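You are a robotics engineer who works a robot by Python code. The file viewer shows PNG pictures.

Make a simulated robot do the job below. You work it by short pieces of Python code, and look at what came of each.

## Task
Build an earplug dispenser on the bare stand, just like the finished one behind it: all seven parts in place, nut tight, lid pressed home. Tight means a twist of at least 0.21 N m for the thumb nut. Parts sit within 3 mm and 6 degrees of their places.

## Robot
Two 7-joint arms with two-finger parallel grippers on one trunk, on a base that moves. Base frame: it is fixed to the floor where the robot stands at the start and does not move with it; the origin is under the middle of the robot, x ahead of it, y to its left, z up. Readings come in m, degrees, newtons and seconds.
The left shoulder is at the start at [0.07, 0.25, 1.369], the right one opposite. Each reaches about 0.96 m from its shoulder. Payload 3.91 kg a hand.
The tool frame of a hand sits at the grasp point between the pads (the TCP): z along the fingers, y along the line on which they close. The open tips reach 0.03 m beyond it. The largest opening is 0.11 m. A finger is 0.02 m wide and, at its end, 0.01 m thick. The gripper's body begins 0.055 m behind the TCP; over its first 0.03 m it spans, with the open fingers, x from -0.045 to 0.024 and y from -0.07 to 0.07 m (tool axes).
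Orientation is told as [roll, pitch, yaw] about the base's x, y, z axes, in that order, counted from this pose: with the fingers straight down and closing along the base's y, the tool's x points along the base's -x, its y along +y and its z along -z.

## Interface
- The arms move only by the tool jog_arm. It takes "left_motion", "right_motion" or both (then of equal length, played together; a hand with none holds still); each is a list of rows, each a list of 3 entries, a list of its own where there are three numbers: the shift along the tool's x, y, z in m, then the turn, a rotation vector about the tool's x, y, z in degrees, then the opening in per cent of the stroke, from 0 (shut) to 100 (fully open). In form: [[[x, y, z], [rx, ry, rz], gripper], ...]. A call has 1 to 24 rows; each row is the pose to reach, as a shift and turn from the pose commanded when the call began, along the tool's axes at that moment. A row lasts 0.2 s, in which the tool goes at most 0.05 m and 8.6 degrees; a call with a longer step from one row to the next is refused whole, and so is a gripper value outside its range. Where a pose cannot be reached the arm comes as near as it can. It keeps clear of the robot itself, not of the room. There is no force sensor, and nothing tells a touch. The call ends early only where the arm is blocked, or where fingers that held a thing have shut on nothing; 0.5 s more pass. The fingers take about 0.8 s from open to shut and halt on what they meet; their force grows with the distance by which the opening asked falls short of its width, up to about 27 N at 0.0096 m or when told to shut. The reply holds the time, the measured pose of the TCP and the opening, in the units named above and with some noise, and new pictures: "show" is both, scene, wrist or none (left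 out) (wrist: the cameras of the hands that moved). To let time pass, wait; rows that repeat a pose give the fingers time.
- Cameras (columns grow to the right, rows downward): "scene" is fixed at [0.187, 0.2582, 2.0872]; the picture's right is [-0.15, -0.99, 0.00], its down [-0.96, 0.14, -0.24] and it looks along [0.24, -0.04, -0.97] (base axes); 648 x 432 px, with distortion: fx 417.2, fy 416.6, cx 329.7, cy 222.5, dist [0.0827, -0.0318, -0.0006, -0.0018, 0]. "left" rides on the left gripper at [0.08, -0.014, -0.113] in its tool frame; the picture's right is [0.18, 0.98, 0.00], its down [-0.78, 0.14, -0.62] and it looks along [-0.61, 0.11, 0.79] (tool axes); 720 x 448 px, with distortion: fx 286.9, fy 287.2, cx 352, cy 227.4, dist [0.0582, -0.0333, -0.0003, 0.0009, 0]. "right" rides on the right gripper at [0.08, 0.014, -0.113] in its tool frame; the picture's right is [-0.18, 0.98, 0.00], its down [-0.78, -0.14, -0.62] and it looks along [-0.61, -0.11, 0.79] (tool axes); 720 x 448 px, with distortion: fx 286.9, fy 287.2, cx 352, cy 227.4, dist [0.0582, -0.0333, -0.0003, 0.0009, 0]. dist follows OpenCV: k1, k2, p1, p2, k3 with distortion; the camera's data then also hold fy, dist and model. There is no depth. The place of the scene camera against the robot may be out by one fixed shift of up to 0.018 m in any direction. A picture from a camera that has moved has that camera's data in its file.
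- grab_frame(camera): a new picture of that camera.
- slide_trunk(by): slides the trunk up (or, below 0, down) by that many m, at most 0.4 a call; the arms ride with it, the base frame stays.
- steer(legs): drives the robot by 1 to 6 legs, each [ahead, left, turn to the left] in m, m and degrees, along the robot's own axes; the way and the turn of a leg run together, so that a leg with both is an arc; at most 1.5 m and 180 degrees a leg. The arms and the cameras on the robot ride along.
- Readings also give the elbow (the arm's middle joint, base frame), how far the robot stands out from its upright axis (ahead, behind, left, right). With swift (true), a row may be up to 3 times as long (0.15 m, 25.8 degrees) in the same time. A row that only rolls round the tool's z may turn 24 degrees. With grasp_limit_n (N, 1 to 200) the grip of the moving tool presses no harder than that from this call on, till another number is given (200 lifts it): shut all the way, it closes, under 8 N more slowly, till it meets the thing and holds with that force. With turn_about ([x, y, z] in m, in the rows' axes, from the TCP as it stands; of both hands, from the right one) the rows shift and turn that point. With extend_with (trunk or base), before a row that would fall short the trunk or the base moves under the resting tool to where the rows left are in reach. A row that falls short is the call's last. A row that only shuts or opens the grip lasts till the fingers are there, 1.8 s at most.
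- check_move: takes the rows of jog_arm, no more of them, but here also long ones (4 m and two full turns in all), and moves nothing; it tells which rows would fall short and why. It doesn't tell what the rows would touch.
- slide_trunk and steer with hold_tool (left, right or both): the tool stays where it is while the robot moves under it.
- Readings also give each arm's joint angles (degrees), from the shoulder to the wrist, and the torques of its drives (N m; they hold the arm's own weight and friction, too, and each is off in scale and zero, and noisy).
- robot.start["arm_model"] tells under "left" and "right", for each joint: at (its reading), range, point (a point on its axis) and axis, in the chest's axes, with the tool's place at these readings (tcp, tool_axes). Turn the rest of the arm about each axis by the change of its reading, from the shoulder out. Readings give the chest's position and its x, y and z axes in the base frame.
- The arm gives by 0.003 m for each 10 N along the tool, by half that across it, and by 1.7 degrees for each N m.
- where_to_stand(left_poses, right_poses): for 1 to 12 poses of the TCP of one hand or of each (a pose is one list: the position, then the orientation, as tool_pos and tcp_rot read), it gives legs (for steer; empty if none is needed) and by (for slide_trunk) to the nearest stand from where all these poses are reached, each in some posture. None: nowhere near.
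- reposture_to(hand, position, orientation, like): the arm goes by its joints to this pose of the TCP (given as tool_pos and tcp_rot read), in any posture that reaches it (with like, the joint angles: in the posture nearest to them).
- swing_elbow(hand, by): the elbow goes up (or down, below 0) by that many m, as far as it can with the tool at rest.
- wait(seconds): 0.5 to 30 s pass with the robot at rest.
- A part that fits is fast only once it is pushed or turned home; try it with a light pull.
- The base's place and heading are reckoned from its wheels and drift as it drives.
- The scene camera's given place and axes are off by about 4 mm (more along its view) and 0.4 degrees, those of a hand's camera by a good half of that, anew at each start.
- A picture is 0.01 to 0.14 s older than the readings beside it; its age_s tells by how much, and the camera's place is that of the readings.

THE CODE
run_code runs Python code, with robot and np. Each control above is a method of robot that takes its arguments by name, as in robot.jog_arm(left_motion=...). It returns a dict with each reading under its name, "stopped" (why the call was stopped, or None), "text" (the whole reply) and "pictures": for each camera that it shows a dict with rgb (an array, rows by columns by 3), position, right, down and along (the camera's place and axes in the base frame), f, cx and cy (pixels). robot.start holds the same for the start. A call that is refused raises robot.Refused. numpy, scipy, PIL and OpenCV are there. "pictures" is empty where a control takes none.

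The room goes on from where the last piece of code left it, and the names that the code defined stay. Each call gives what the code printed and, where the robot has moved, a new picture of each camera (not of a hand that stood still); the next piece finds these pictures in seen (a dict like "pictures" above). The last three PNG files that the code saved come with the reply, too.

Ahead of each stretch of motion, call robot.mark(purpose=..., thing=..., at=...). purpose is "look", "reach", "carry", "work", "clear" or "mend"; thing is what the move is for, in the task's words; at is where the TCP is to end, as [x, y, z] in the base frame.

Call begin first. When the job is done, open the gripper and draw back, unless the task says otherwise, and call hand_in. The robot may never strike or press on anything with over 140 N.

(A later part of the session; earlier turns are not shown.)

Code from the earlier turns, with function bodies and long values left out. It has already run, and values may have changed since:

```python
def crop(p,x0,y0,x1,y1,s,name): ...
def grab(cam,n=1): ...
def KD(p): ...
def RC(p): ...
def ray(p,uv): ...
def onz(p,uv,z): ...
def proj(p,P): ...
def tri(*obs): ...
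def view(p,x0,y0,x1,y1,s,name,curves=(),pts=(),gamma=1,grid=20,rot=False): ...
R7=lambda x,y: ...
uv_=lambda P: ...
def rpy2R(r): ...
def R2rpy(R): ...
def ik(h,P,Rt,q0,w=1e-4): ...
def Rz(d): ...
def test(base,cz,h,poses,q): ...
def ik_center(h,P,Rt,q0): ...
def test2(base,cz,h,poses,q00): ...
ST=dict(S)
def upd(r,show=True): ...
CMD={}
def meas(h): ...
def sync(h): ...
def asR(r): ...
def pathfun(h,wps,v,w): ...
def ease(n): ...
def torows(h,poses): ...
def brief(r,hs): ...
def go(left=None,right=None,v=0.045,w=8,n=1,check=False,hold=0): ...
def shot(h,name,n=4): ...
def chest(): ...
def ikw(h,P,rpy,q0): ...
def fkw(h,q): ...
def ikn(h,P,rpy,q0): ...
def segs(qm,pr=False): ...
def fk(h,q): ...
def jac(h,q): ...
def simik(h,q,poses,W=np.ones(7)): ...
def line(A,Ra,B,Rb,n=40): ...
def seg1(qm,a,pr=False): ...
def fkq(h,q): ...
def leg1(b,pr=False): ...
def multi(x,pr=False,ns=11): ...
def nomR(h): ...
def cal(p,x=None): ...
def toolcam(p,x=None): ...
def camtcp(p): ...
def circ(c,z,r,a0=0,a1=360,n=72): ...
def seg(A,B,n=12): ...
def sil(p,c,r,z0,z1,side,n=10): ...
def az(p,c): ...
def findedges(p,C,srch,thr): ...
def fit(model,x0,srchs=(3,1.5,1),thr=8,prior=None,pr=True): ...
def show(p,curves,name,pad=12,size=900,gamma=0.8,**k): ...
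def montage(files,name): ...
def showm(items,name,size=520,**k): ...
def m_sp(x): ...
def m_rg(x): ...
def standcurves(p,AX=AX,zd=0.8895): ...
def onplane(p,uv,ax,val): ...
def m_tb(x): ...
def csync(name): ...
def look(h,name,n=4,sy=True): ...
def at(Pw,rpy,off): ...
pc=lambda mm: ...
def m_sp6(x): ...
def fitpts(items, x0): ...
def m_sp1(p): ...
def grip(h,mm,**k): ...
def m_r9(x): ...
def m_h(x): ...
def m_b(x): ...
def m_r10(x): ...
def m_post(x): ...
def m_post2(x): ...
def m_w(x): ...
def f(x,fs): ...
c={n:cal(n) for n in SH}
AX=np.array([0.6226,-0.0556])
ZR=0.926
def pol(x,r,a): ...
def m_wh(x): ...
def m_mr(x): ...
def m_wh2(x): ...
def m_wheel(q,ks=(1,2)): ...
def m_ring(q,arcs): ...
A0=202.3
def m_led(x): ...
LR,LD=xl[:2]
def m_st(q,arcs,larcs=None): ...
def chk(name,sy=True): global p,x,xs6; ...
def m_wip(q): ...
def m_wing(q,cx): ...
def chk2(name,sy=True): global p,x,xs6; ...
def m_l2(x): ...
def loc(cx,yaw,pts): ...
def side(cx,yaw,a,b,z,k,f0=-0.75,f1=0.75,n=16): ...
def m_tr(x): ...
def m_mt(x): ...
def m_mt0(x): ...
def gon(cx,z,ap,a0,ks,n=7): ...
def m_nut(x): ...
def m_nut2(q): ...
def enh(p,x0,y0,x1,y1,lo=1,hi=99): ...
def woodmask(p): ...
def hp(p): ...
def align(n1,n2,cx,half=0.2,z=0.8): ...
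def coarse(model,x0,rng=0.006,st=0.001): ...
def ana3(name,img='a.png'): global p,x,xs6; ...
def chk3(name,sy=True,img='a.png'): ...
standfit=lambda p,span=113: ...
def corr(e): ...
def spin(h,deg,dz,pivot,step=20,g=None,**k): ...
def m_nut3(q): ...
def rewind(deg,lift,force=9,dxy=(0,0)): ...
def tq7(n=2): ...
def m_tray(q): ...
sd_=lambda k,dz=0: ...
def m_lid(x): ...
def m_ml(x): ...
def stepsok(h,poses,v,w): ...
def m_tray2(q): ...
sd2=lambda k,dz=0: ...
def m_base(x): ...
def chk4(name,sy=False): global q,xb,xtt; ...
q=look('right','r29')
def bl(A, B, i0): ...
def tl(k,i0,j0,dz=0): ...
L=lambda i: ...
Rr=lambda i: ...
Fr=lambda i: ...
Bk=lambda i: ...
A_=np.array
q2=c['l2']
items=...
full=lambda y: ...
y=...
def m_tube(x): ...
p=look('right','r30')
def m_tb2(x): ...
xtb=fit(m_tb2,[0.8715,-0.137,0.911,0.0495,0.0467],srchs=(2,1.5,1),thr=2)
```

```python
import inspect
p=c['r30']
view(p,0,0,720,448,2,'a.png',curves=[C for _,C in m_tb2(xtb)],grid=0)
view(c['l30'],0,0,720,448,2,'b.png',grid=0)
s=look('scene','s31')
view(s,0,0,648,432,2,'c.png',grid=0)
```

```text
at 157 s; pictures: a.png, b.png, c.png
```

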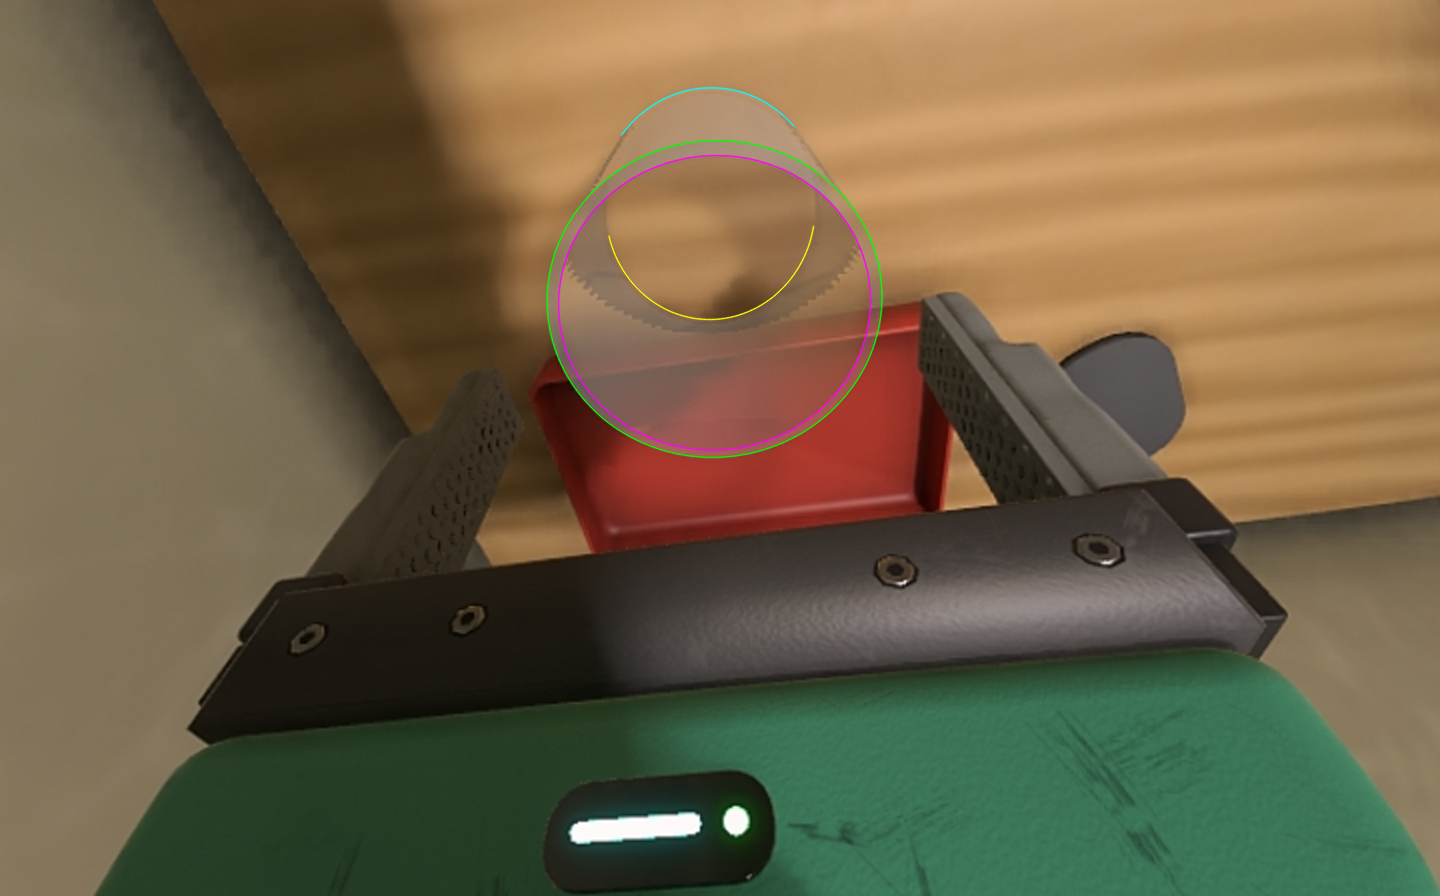

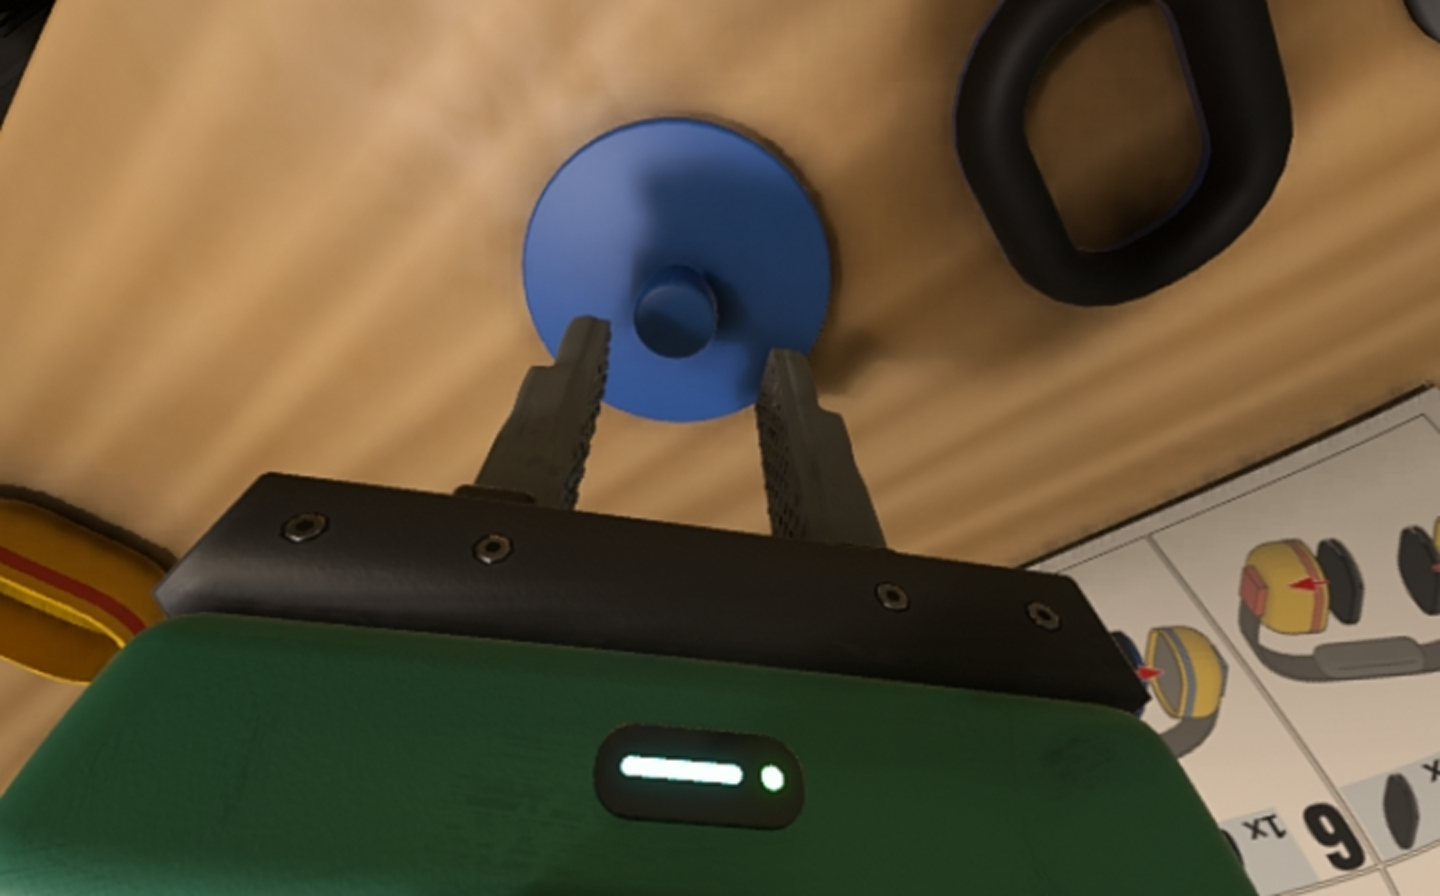

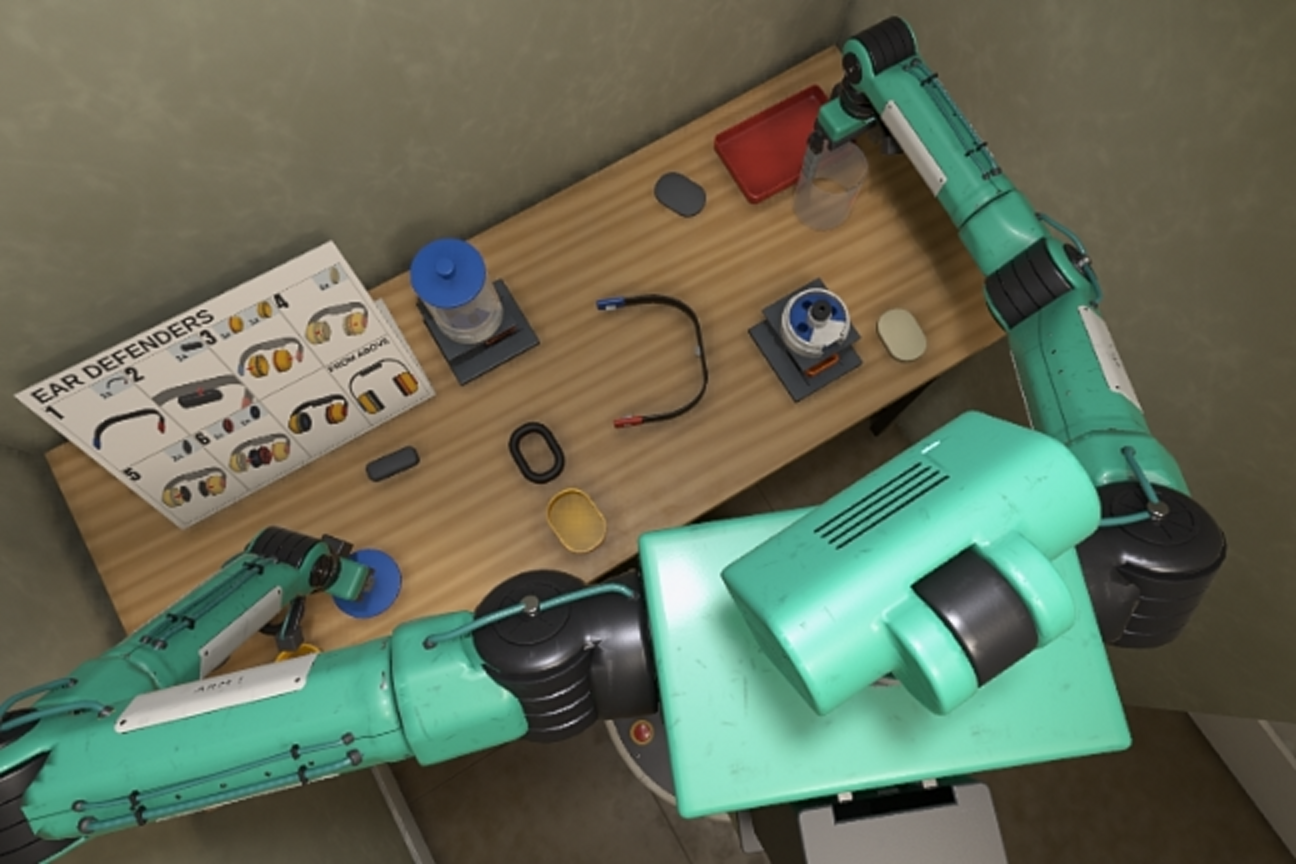

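```python
print(ST['right_finger_gap'],ST['left_finger_gap'])
L=np.array([0.349,0.672,0.812])
for k in c:
    q=c[k]
    Q=(L-np.array(q['position']))@RC(q).T
    if Q[2]>0:
        uv=proj(q,L)[0]
        if 0<uv[0]<q['rgb'].shape[1] and 0<uv[1]<q['rgb'].shape[0] and abs(Q[0]/Q[2])<1.4: print(k,uv.round(0),Q[2].round(3),np.round(q['position'],3))
pl=c['l30']
view(pl,240,40,440,230,5,'a.png',gamma=0.6)
```

```text
0.1095 0.0427
sc2 [181. 290.] 1.265 [0.18  0.252 2.091]
r3 [436. 397.] 0.918 [ 0.883 -0.217  1.155]
s3 [181. 290.] 1.265 [0.18  0.252 2.091]
s4 [181. 290.] 1.265 [0.18  0.252 2.091]
s0 [181. 290.] 1.265 [0.18  0.252 2.091]
l3 [516. 178.] 0.259 [0.346 0.482 1.043]
l4 [553. 201.] 0.21 [0.356 0.488 0.989]
l5 [565. 218.] 0.195 [0.353 0.49  0.97 ]
l11 [434. 291.] 0.278 [0.25  0.462 0.995]
l12 [383. 334.] 0.268 [0.261 0.443 0.962]
l13 [385. 349.] 0.256 [0.263 0.444 0.947]
l14 [459. 413.] 0.724 [ 0.617 -0.134  1.1  ]
l15 [461. 415.] 0.718 [ 0.618 -0.132  1.094]
l16 [462. 417.] 0.714 [ 0.617 -0.131  1.091]
l18 [212. 414.] 0.699 [ 0.676 -0.112  1.09 ]
l19 [510. 411.] 0.684 [ 0.607 -0.129  1.09 ]
l20 [281. 424.] 0.728 [ 0.662 -0.12   1.087]
l21 [280. 425.] 0.727 [ 0.662 -0.12   1.087]
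l22 [408. 424.] 0.734 [ 0.633 -0.13   1.087]
l24 [236. 419.] 0.71 [ 0.67  -0.115  1.085]
l30 [339. 146.] 0.192 [0.282 0.704 0.997]
s31 [181. 290.] 1.265 [0.18  0.252 2.091]
at 157 s; pictures: a.png
```

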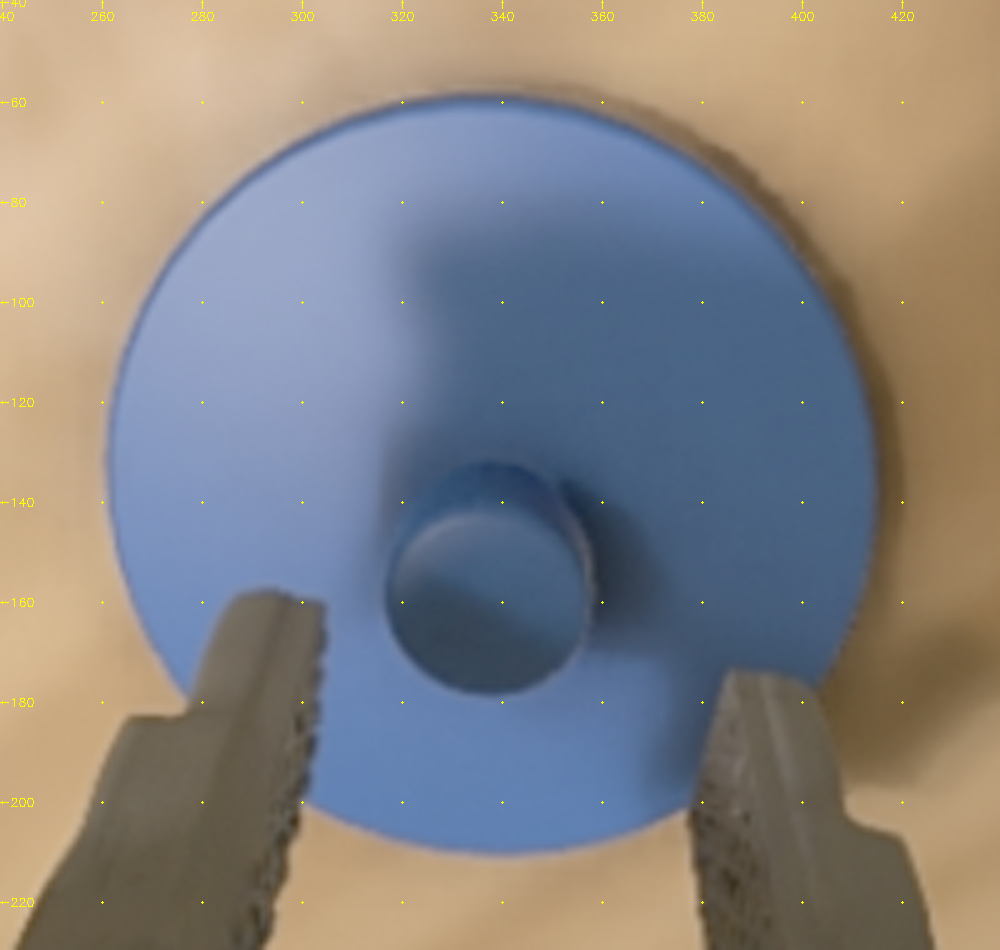

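```python
fs=[]
for i,k in enumerate(['l3','l4','l5','l11']):
    q=c[k]; uv=proj(q,L)[0]
    view(q,uv[0]-90,uv[1]-75,uv[0]+90,uv[1]+75,4,f'_m{i}.bmp',gamma=0.7); fs.append(f'_m{i}.bmp')
montage(fs[:2],'a.png'); montage(fs[2:],'b.png')
```

```text
at 157 s; pictures: a.png, b.png
```

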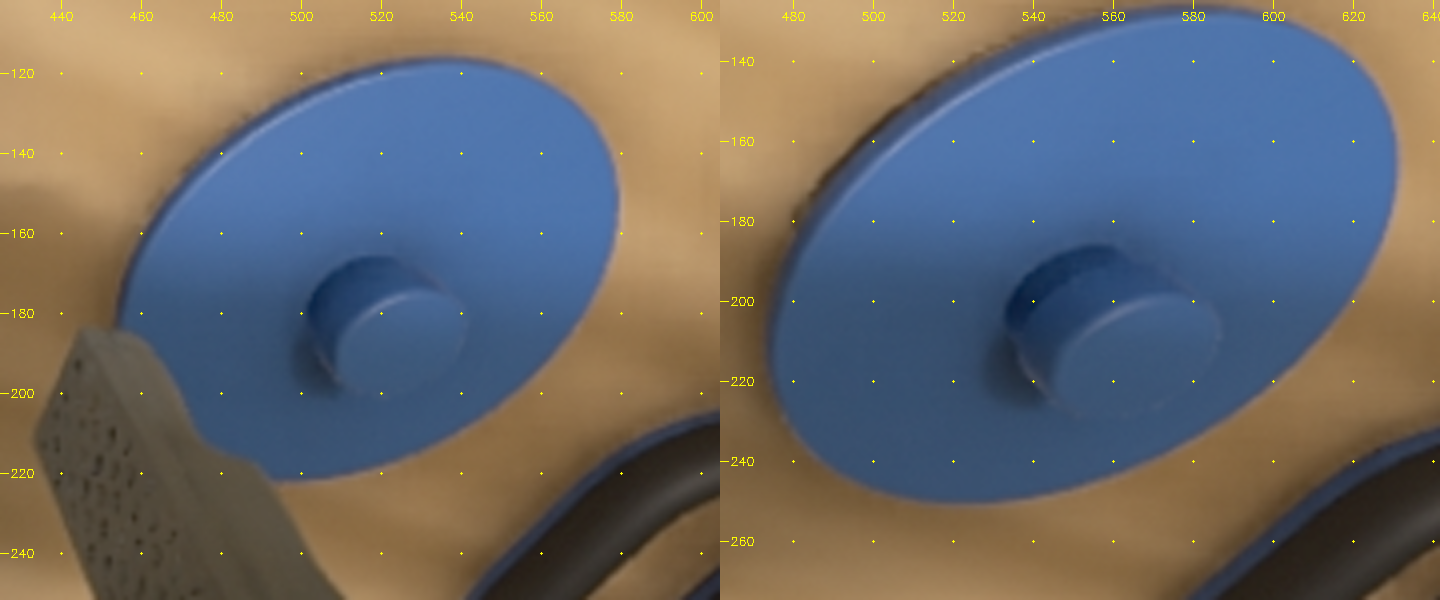

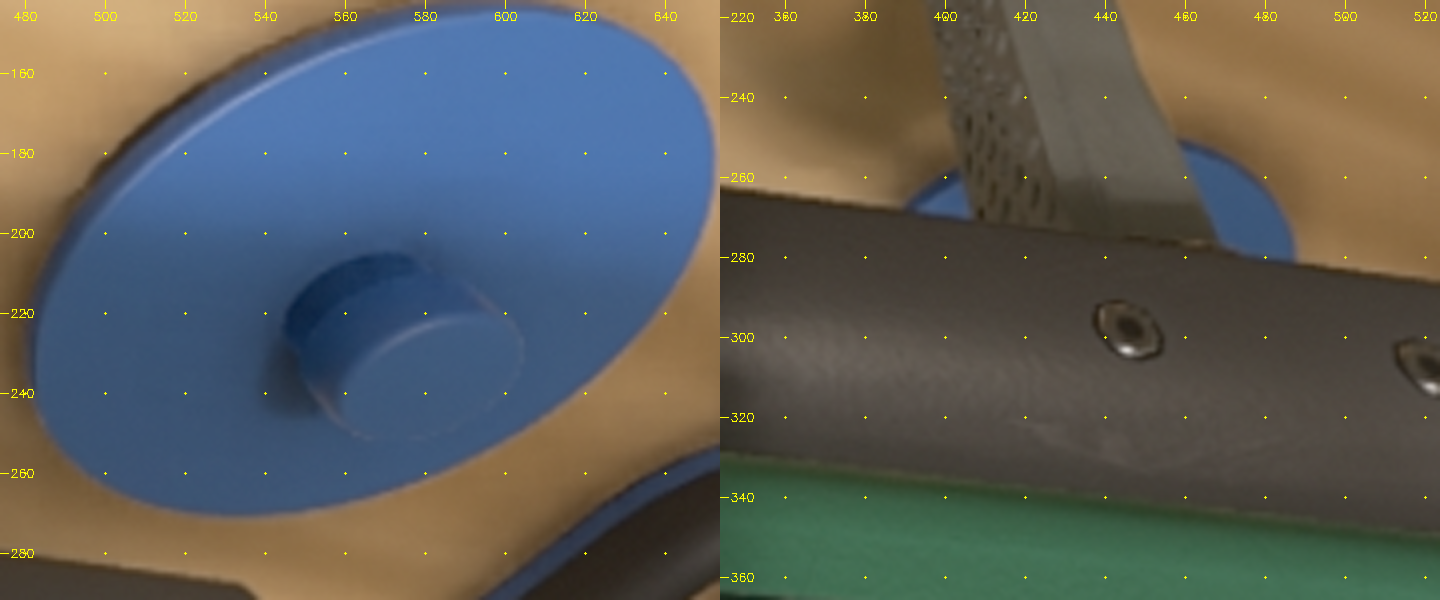

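```python
def m_lid(qs):
    # x: cx,cy,ztop,r,thick,zknob,rknob
    def m(x):
        o=[]
        for q,far in qs:
            a=az(q,x)
            for a0,a1 in far: o.append((q,circ(x,x[2],x[3],a+a0,a+a1,max(6,int((a1-a0)/3)))))
            o.append((q,circ(x,x[2]-x[4],x[3],a-50,a+50,30)))
            o.append((q,circ(x,x[2],x[6],a-55,a+55,14)))
            if q is pl: o.append((q,circ(x,x[5],x[6],a+110,a+250,25)))
        return o
    return m
qs=[(pl,[(60,110),(160,200),(250,300)]),(c['l3'],[(130,230)]),(c['l4'],[(90,270)]),(c['l5'],[(90,270)])]
ml=m_lid(qs)
xl=fit(ml,coarse(ml,[0.349,0.672,0.812,0.05,0.004,0.830,0.0125]),srchs=(4,2.5,1.5),thr=4)
showm(ml(xl),'a.png',size=420)
ml1=m_lid(qs[:1])
xl1=fit(ml1,xl,srchs=(2,1.2),thr=4,prior=lambda x:[(x[3]-xl[3])*1e5,(x[4]-xl[4])*1e4])
showm(ml1(xl1),'b.png',size=800)
```

```text
fit [0.35031, 0.67109, 0.81169, 0.05057, 0.00317, 0.83588, 0.01054] n [16, 13, 15, 26, 12, 25, 33, 30, 14, 11, 30, 1, 60, 3, 14] med [0.09, 0.3, 0.26, 0.21, 0.16, 0.31, 0.85, 0.84, 0.7, 1.26, 0.23, 1.74, 0.09, 1.37, 0.38]
fit [0.35027, 0.67119, 0.81221, 0.05057, 0.00318, 0.83557, 0.01075] n [16, 13, 15, 25, 12, 25] med [0.09, 0.07, 0.09, 0.14, 0.33, 0.3]
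at 157 s; pictures: a.png, b.png
```

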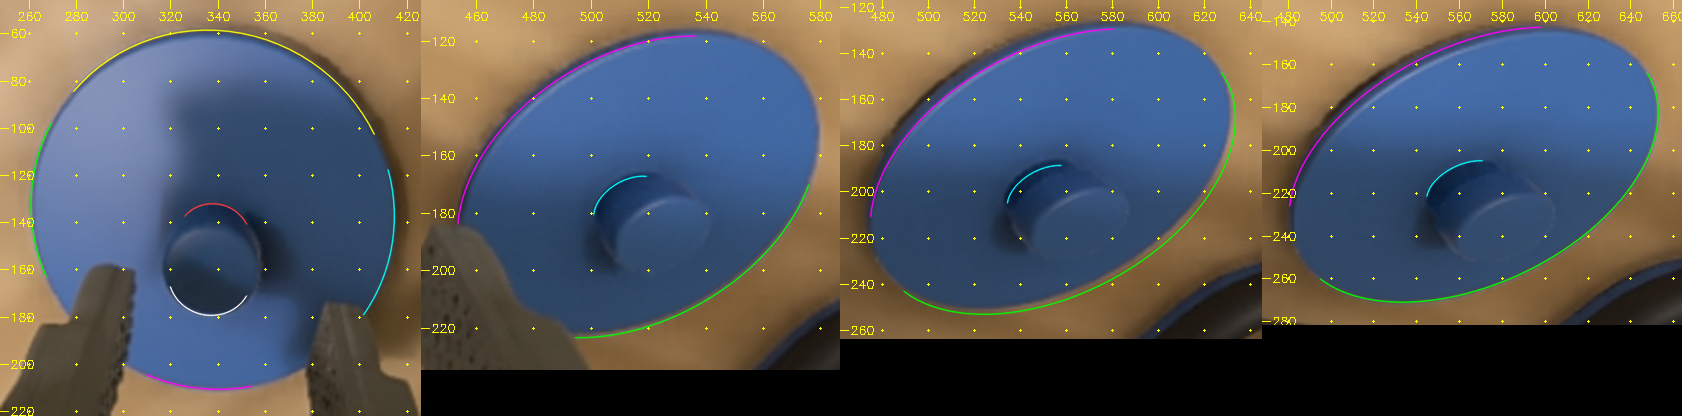

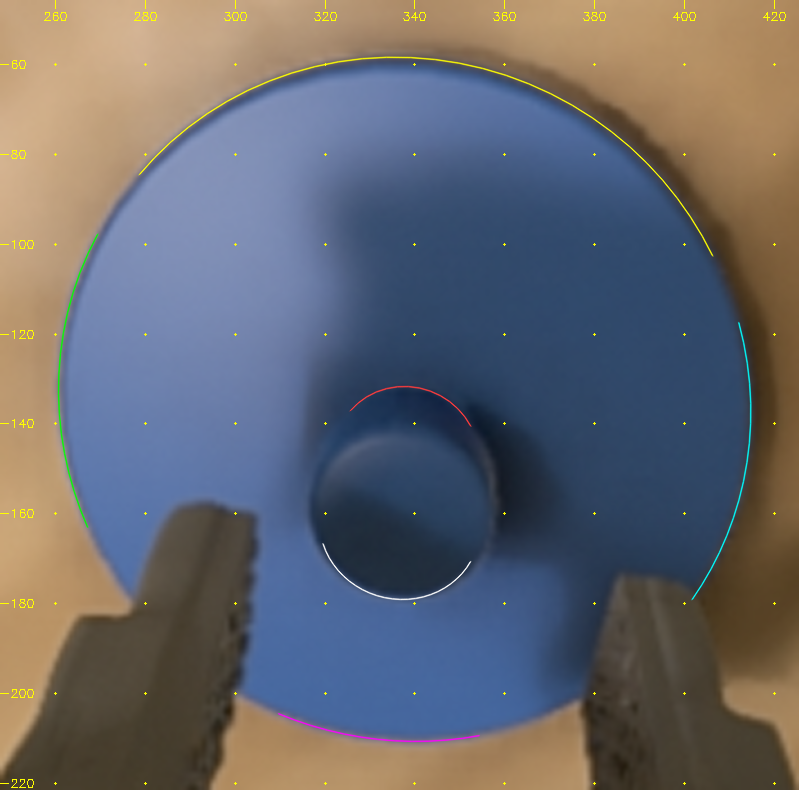

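```python
robot.mark(purpose='reach',thing='clear tube',at=[0.8726,-0.1370,0.900])
r=go(right=[([0.8726,-0.1374,0.945],[0,0,22]),([0.8726,-0.1372,0.900],[0,0,22])],v=0.02)
p=look('right','r31')
view(p,0,0,720,448,2,'a.png',curves=[C for _,C in m_tb2(xtb)],grid=0)
```

```text
t 158.5 stopped: None
  right [ 0.8748 -0.1368  0.8993] [-0.1, -0.3, 22.0] gap 0.1095 meas-cmd mm [ 2.2  0.4 -0.7] 
    q [54.9, 13.4, -47.4, 40.2, 44.4, -81.9, -5.3] tq [28.18, 2.76, 4.76, 6.7, 0.0, -0.14, -0.03] elbow uv [ 0.393 -0.412  1.153]
  chest [0.1224, 0.1009, 1.3681] {"right joints allow a turn about the tool's z of": [190.0, -170.0]}
r31 actual-cmd mm [ 0.44  0.37 -1.47] deg [ 0.09 -0.29  0.03] at [ 0.873  -0.1368  0.8985] [-0.02 -0.3  22.03]
at 158 s; pictures: scene, right, a.png
```

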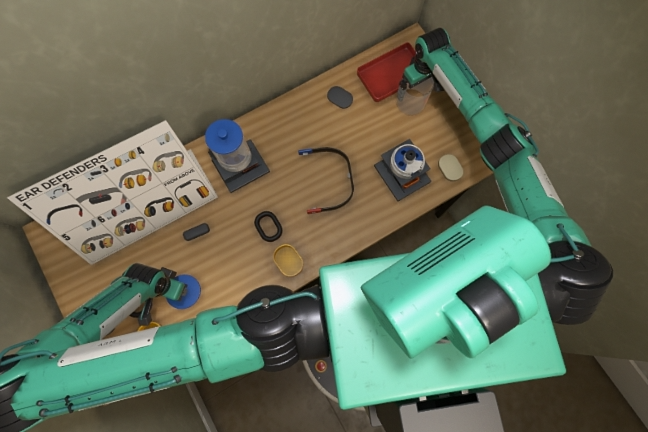

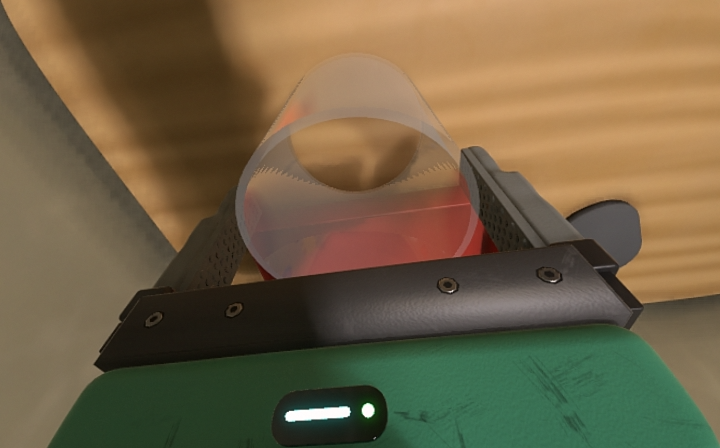

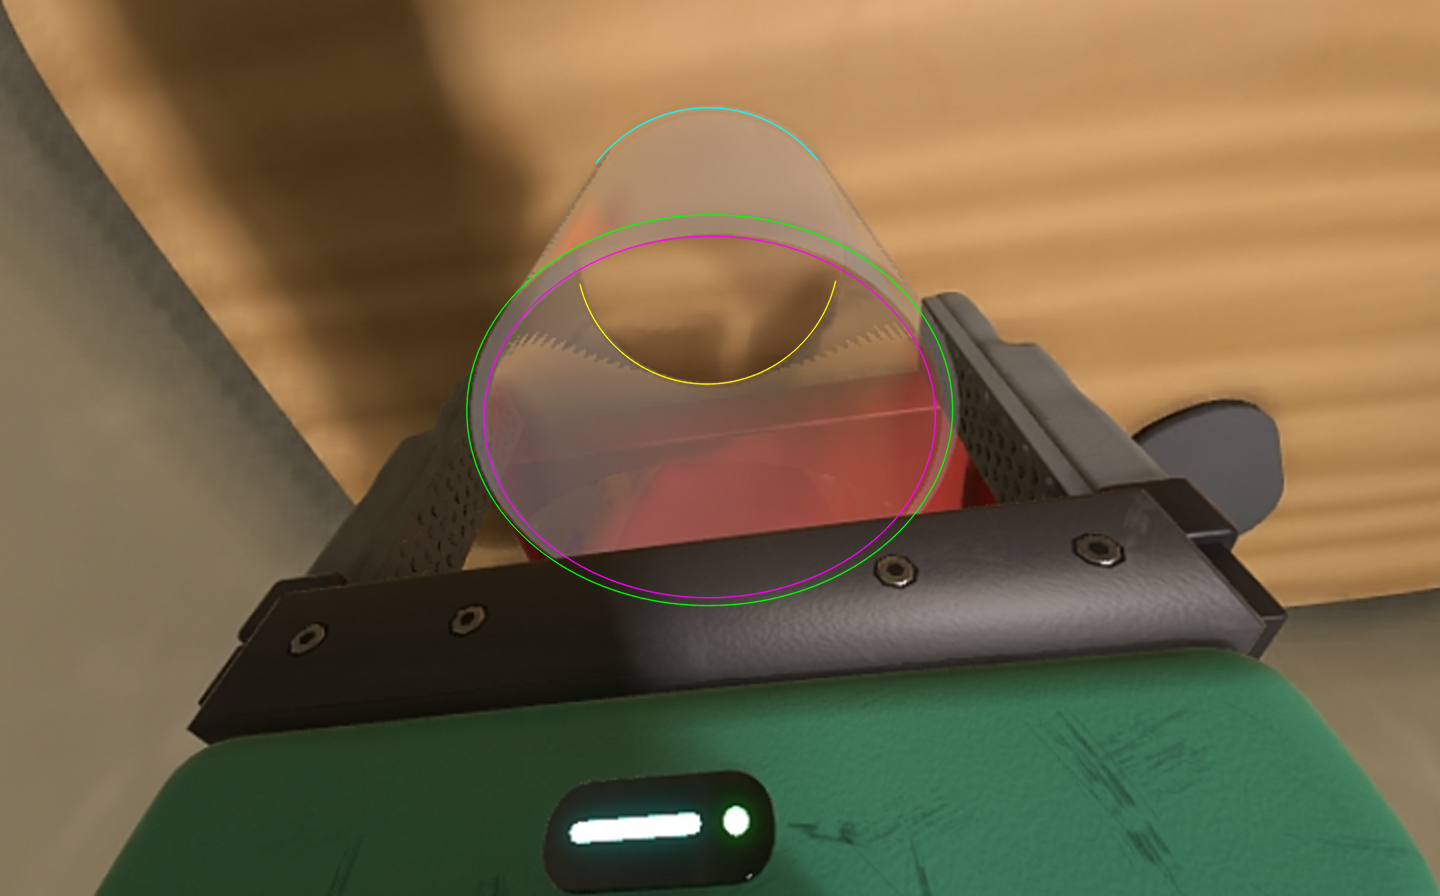

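```python
r=grip('right',85,grasp_limit_n=20)
p=look('right','r32',sy=False)
def m_tb3(x):
    a=az(p,x)
    return [(p,circ(x,x[2],x[3],a-100,a+100,80)),(p,circ(x,x[2],x[4],a-100,a+100,80)),(p,circ(x,x[5],x[3],a-45,a+45,30)),(p,circ(x,x[5],x[4],a+95,a+265,60))]
x3=fit(m_tb3,[*xtb,0.7998],srchs=(3,2,1.2),thr=3,prior=lambda x:[(x[5]-0.7998)*1e4])
showm(m_tb3(x3),'a.png',size=1000)
view(p,220,40,500,290,4,'b.png',grid=0)
t,R=camtcp('r32'); print('top in tool',R.T@(np.array([x3[0],x3[1],x3[2]])-t),'bottom',R.T@(np.array([x3[0],x3[1],x3[5]])-t))
```

```text
t 160.2 stopped: None
  right [ 0.8749 -0.1368  0.8987] [0.0, 0.0, 22.0] gap 0.0996 meas-cmd mm [1.9 0.  0.2] 
    q [55.0, 13.3, -47.4, 40.1, 44.4, -82.0, -5.3] tq [27.97, 2.71, 5.07, 6.31, 0.05, -0.23, -0.1] elbow uv [ 0.39  -0.409  1.155]
  chest [0.1225, 0.1008, 1.3681] {"right joints allow a turn about the tool's z of": [190.0, -170.0]}
r32 actual-cmd mm [ 1.51 -0.51  0.7 ] deg [-0.07  0.05 -0.05] at [ 0.8745 -0.1373  0.8992] [-0.07 -0.22 21.98]
fit [0.87471, -0.13751, 0.90932, 0.05054, 0.04723, 0.7998] n [74, 73, 28, 54] med [0.19, 0.12, 0.25, 0.3]
top in tool [-0.0001 -0.0002 -0.0101] bottom [ 0.0003 -0.0001  0.0994]
at 160 s; pictures: scene, right, a.png, b.png
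```

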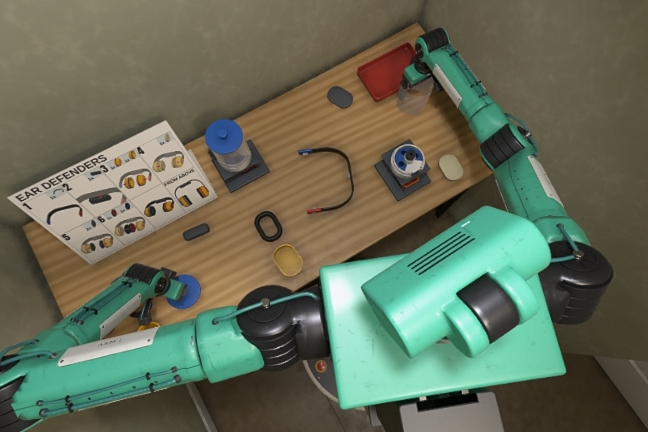

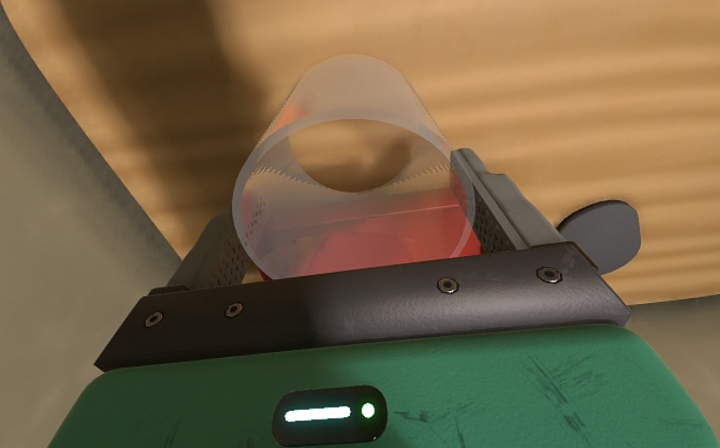

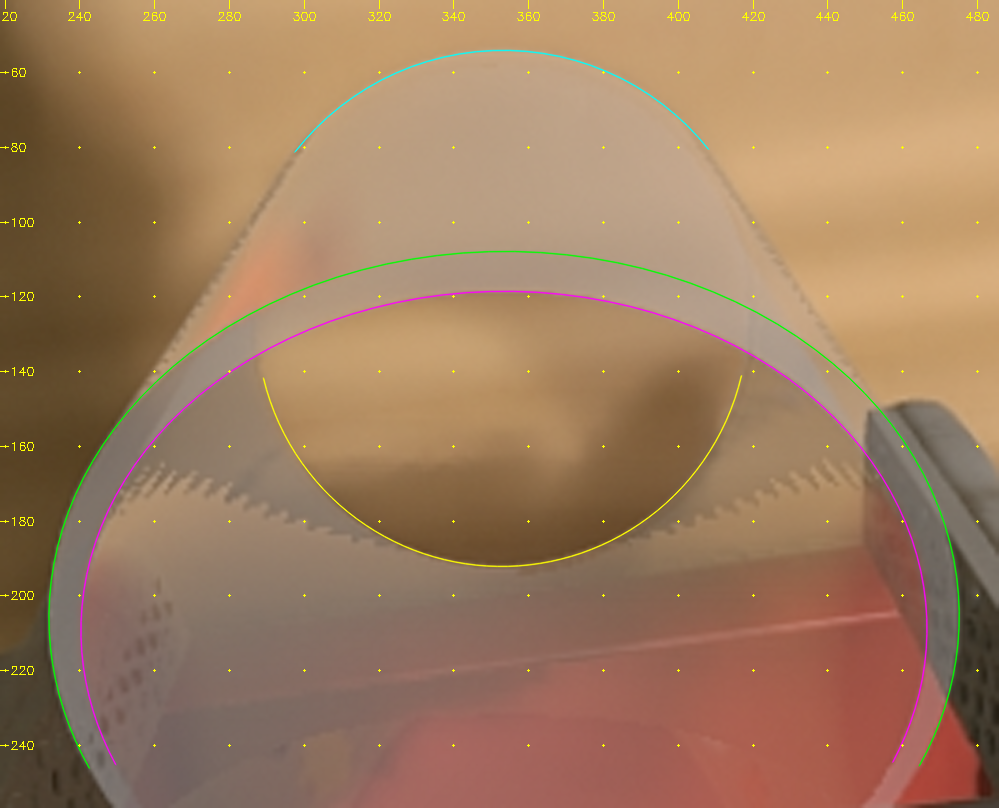

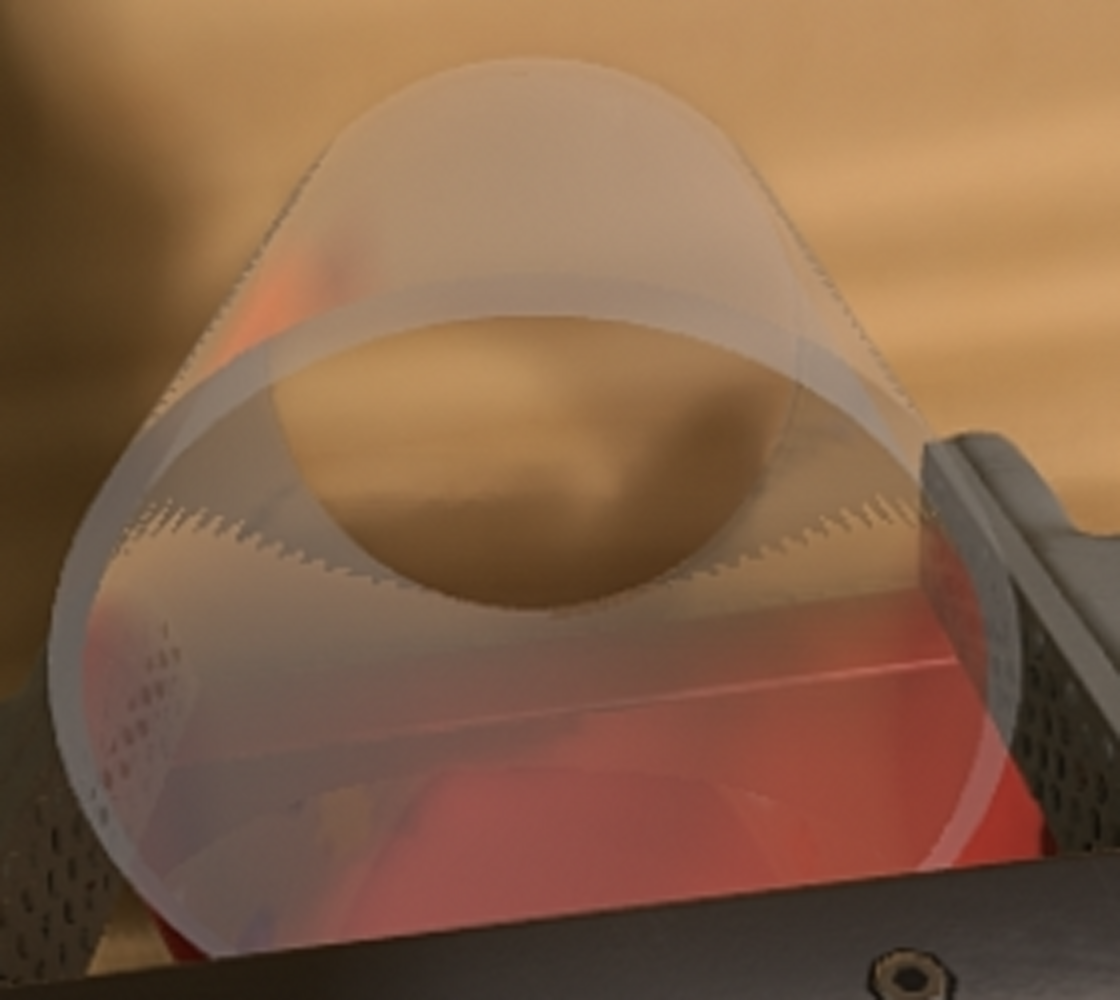

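```python
csync('r32')
TBOT=np.array([0.0003,-0.0001,0.0994])
robot.mark(purpose='carry',thing='clear tube',at=[AX[0],AX[1],1.0114])
O=[-0.07,-0.2,22]
r=go(right=[([0.870,-0.136,0.965],O),([0.81,-0.116,1.05],O),([0.72,-0.087,1.08],O),([0.640,-0.061,1.078],O),([AX[0]+0.003,AX[1]-0.001,1.064],O),([AX[0],AX[1],1.047],O)])
p=look('right','r33')
view(p,220,20,500,270,4,'b.png',grid=0)
```

```text
r32 actual-cmd mm [ 1.51 -0.51  0.7 ] deg [-0.07  0.05 -0.05] at [ 0.8745 -0.1373  0.8992] [-0.07 -0.22 21.98]
t 162.8 stopped: None
  right [ 0.6231 -0.0542  1.0475] [0.0, 0.1, 22.0] gap 0.0996 meas-cmd mm [0.5 1.4 0.5] 
    q [54.6, 38.2, -67.1, 112.5, 64.3, -99.2, 44.6] tq [19.54, 3.73, 9.72, 4.19, 0.17, 0.03, -0.09] elbow uv [ 0.275 -0.528  1.187]
  chest [0.1211, 0.0997, 1.3694] {"right joints allow a turn about the tool's z of": [130.0, -220.0]}
r33 actual-cmd mm [ 0.73  1.5  -0.4 ] deg [ 0.01  0.15 -0.05] at [ 0.6233 -0.0541  1.0466] [-0.01 -0.07 21.95]
at 163 s; pictures: scene, right, b.png
```

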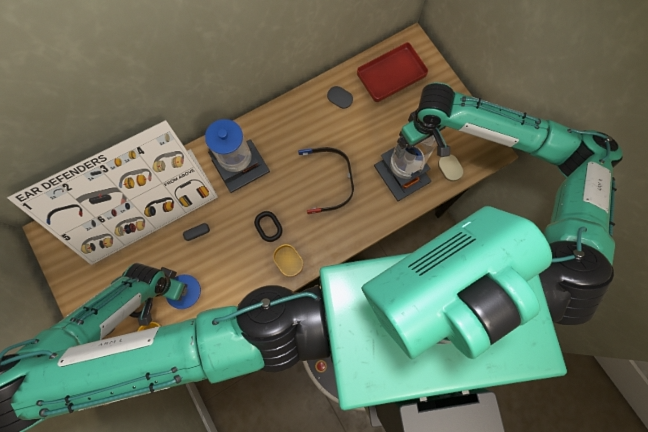

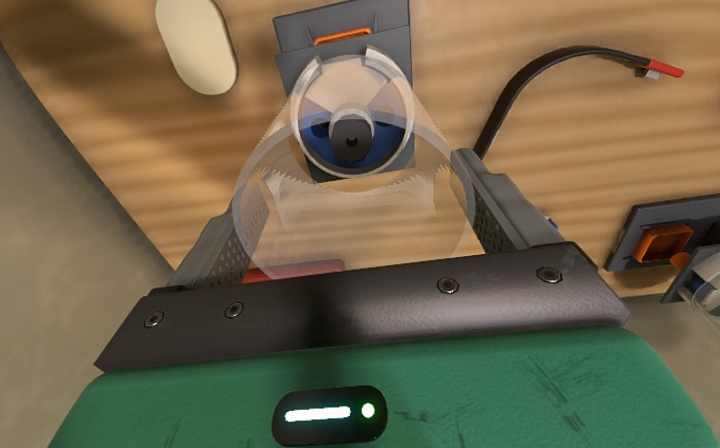

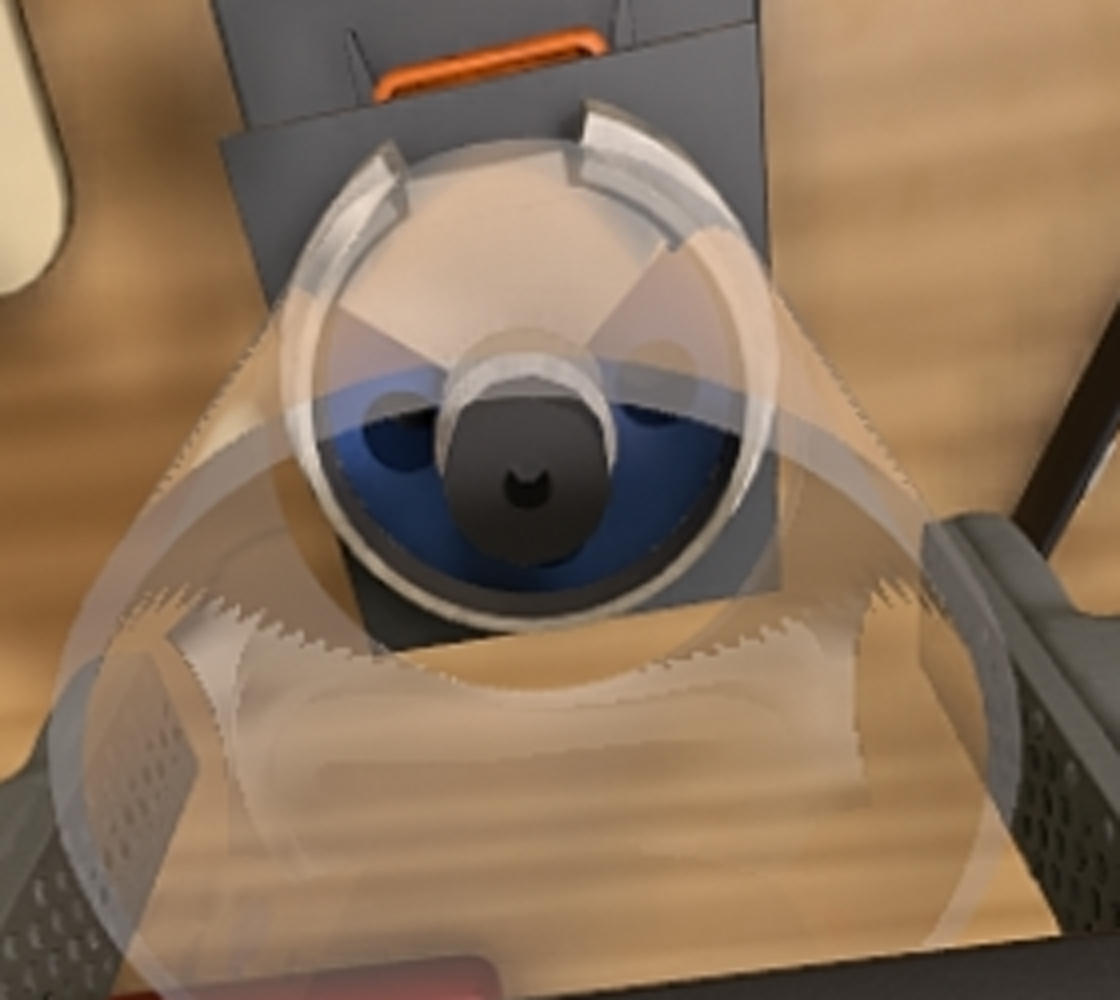

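```python
def tubering(p,name,zb=None):
    a=az(p,AX)
    t,R=camtcp(name); b0=t+R@TBOT
    def mr(x):
        return m_ring(p,[(a+100,a+260),(A0+28,a+75),(a-75,A0-28)])(x)+[(p,circ(x,x[2]-LD,LR,a0,a1,14)) for a0,a1 in [(A0+26,A0+50),(A0-50,A0-26)]]
    a=a%360
    xr=fit(mr,coarse(mr,[*AX,ZR],0.004),srchs=(1.5,1,0.8),thr=4,prior=lambda x:[(x[2]-ZR)*500])
    def mb(x):
        return [(p,circ(x,x[2],x3[3],a-45,a+45,30)),(p,circ(x,x[2],x3[4],a+95,a+265,60))]
    xb=fit(mb,b0,srchs=(1.5,1),thr=3,prior=lambda x:[(x[2]-b0[2])*3000])
    print('nominal bottom',b0,'\nfit bottom - ring mm',((xb-xr)*1000).round(2),' nominal - ring',((b0-xr)*1000).round(2))
    showm(mr(xr)+mb(xb),'a.png',size=1000)
    return xr,xb,b0
xr,xb,b0=tubering(p,'r33')
```

```text
fit [0.62372, -0.05503, 0.92401] n [80, 18, 28, 67, 16, 21, 14, 14] med [0.1, 0.1, 0.11, 0.12, 0.2, 0.19, 0.1, 0.09]
fit [0.62338, -0.05454, 0.94723] n [26, 55] med [0.16, 0.14]
nominal bottom [ 0.6232 -0.0543  0.9472] 
fit bottom - ring mm [-0.34  0.49 23.22]  nominal - ring [-0.52  0.76 23.18]
at 163 s; pictures: a.png
```

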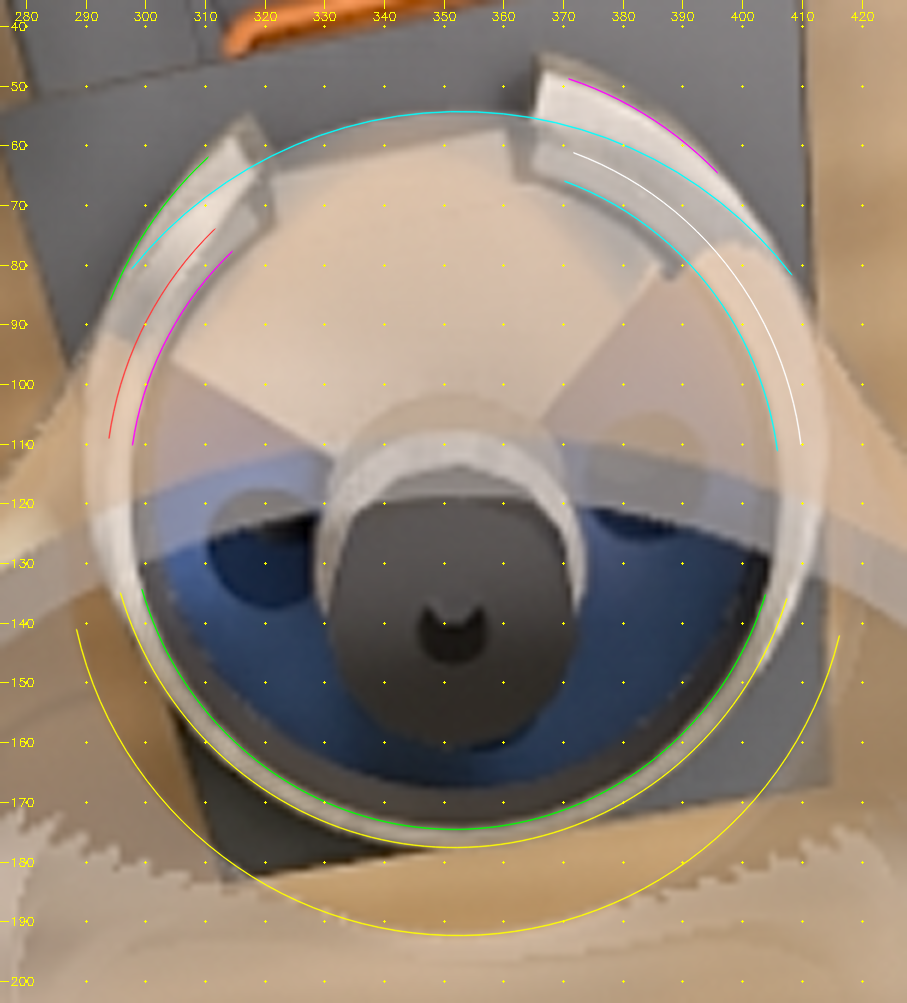

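```python
P0,R0=CMD['right']
r=go(right=[(P0+[0.0,-0.0005,-0.0175],R0)],v=0.012)
p=look('right','r34')
xr,xb,b0=tubering(p,'r34')
view(p,270,20,440,210,5,'b.png',grid=0)
```

```text
t 163.6 stopped: None
  right [ 0.6211 -0.0519  1.0287] [0.0, 0.1, 22.0] gap 0.0996 meas-cmd mm [-2.2  2.7 -0.4] 
    q [53.1, 38.1, -68.0, 111.7, 62.5, -97.5, 44.0] tq [19.84, 4.35, 9.43, 4.8, 0.0, -0.03, -0.06] elbow uv [ 0.273 -0.528  1.18 ]
  chest [0.121, 0.0998, 1.3694] {"right joints allow a turn about the tool's z of": [140.0, -220.0]}
r34 actual-cmd mm [-2.28  0.96 -1.01] deg [-0.03 -0.07  0.09] at [ 0.621  -0.0536  1.0281] [-0.01 -0.21  0.09]
fit [0.62287, -0.05533, 0.92399] n [80, 17, 29, 77, 16, 27, 14, 14] med [0.1, 0.1, 0.1, 0.2, 0.25, 0.3, 0.1, 0.2]
fit [0.62107, -0.05338, 0.92774] n [25, 53] med [0.4, 0.4]
nominal bottom [ 0.6211 -0.0539  0.9287] 
fit bottom - ring mm [-1.8   1.94  3.75]  nominal - ring [-1.82  1.46  4.7 ]
at 164 s; pictures: scene, right, a.png, b.png
```

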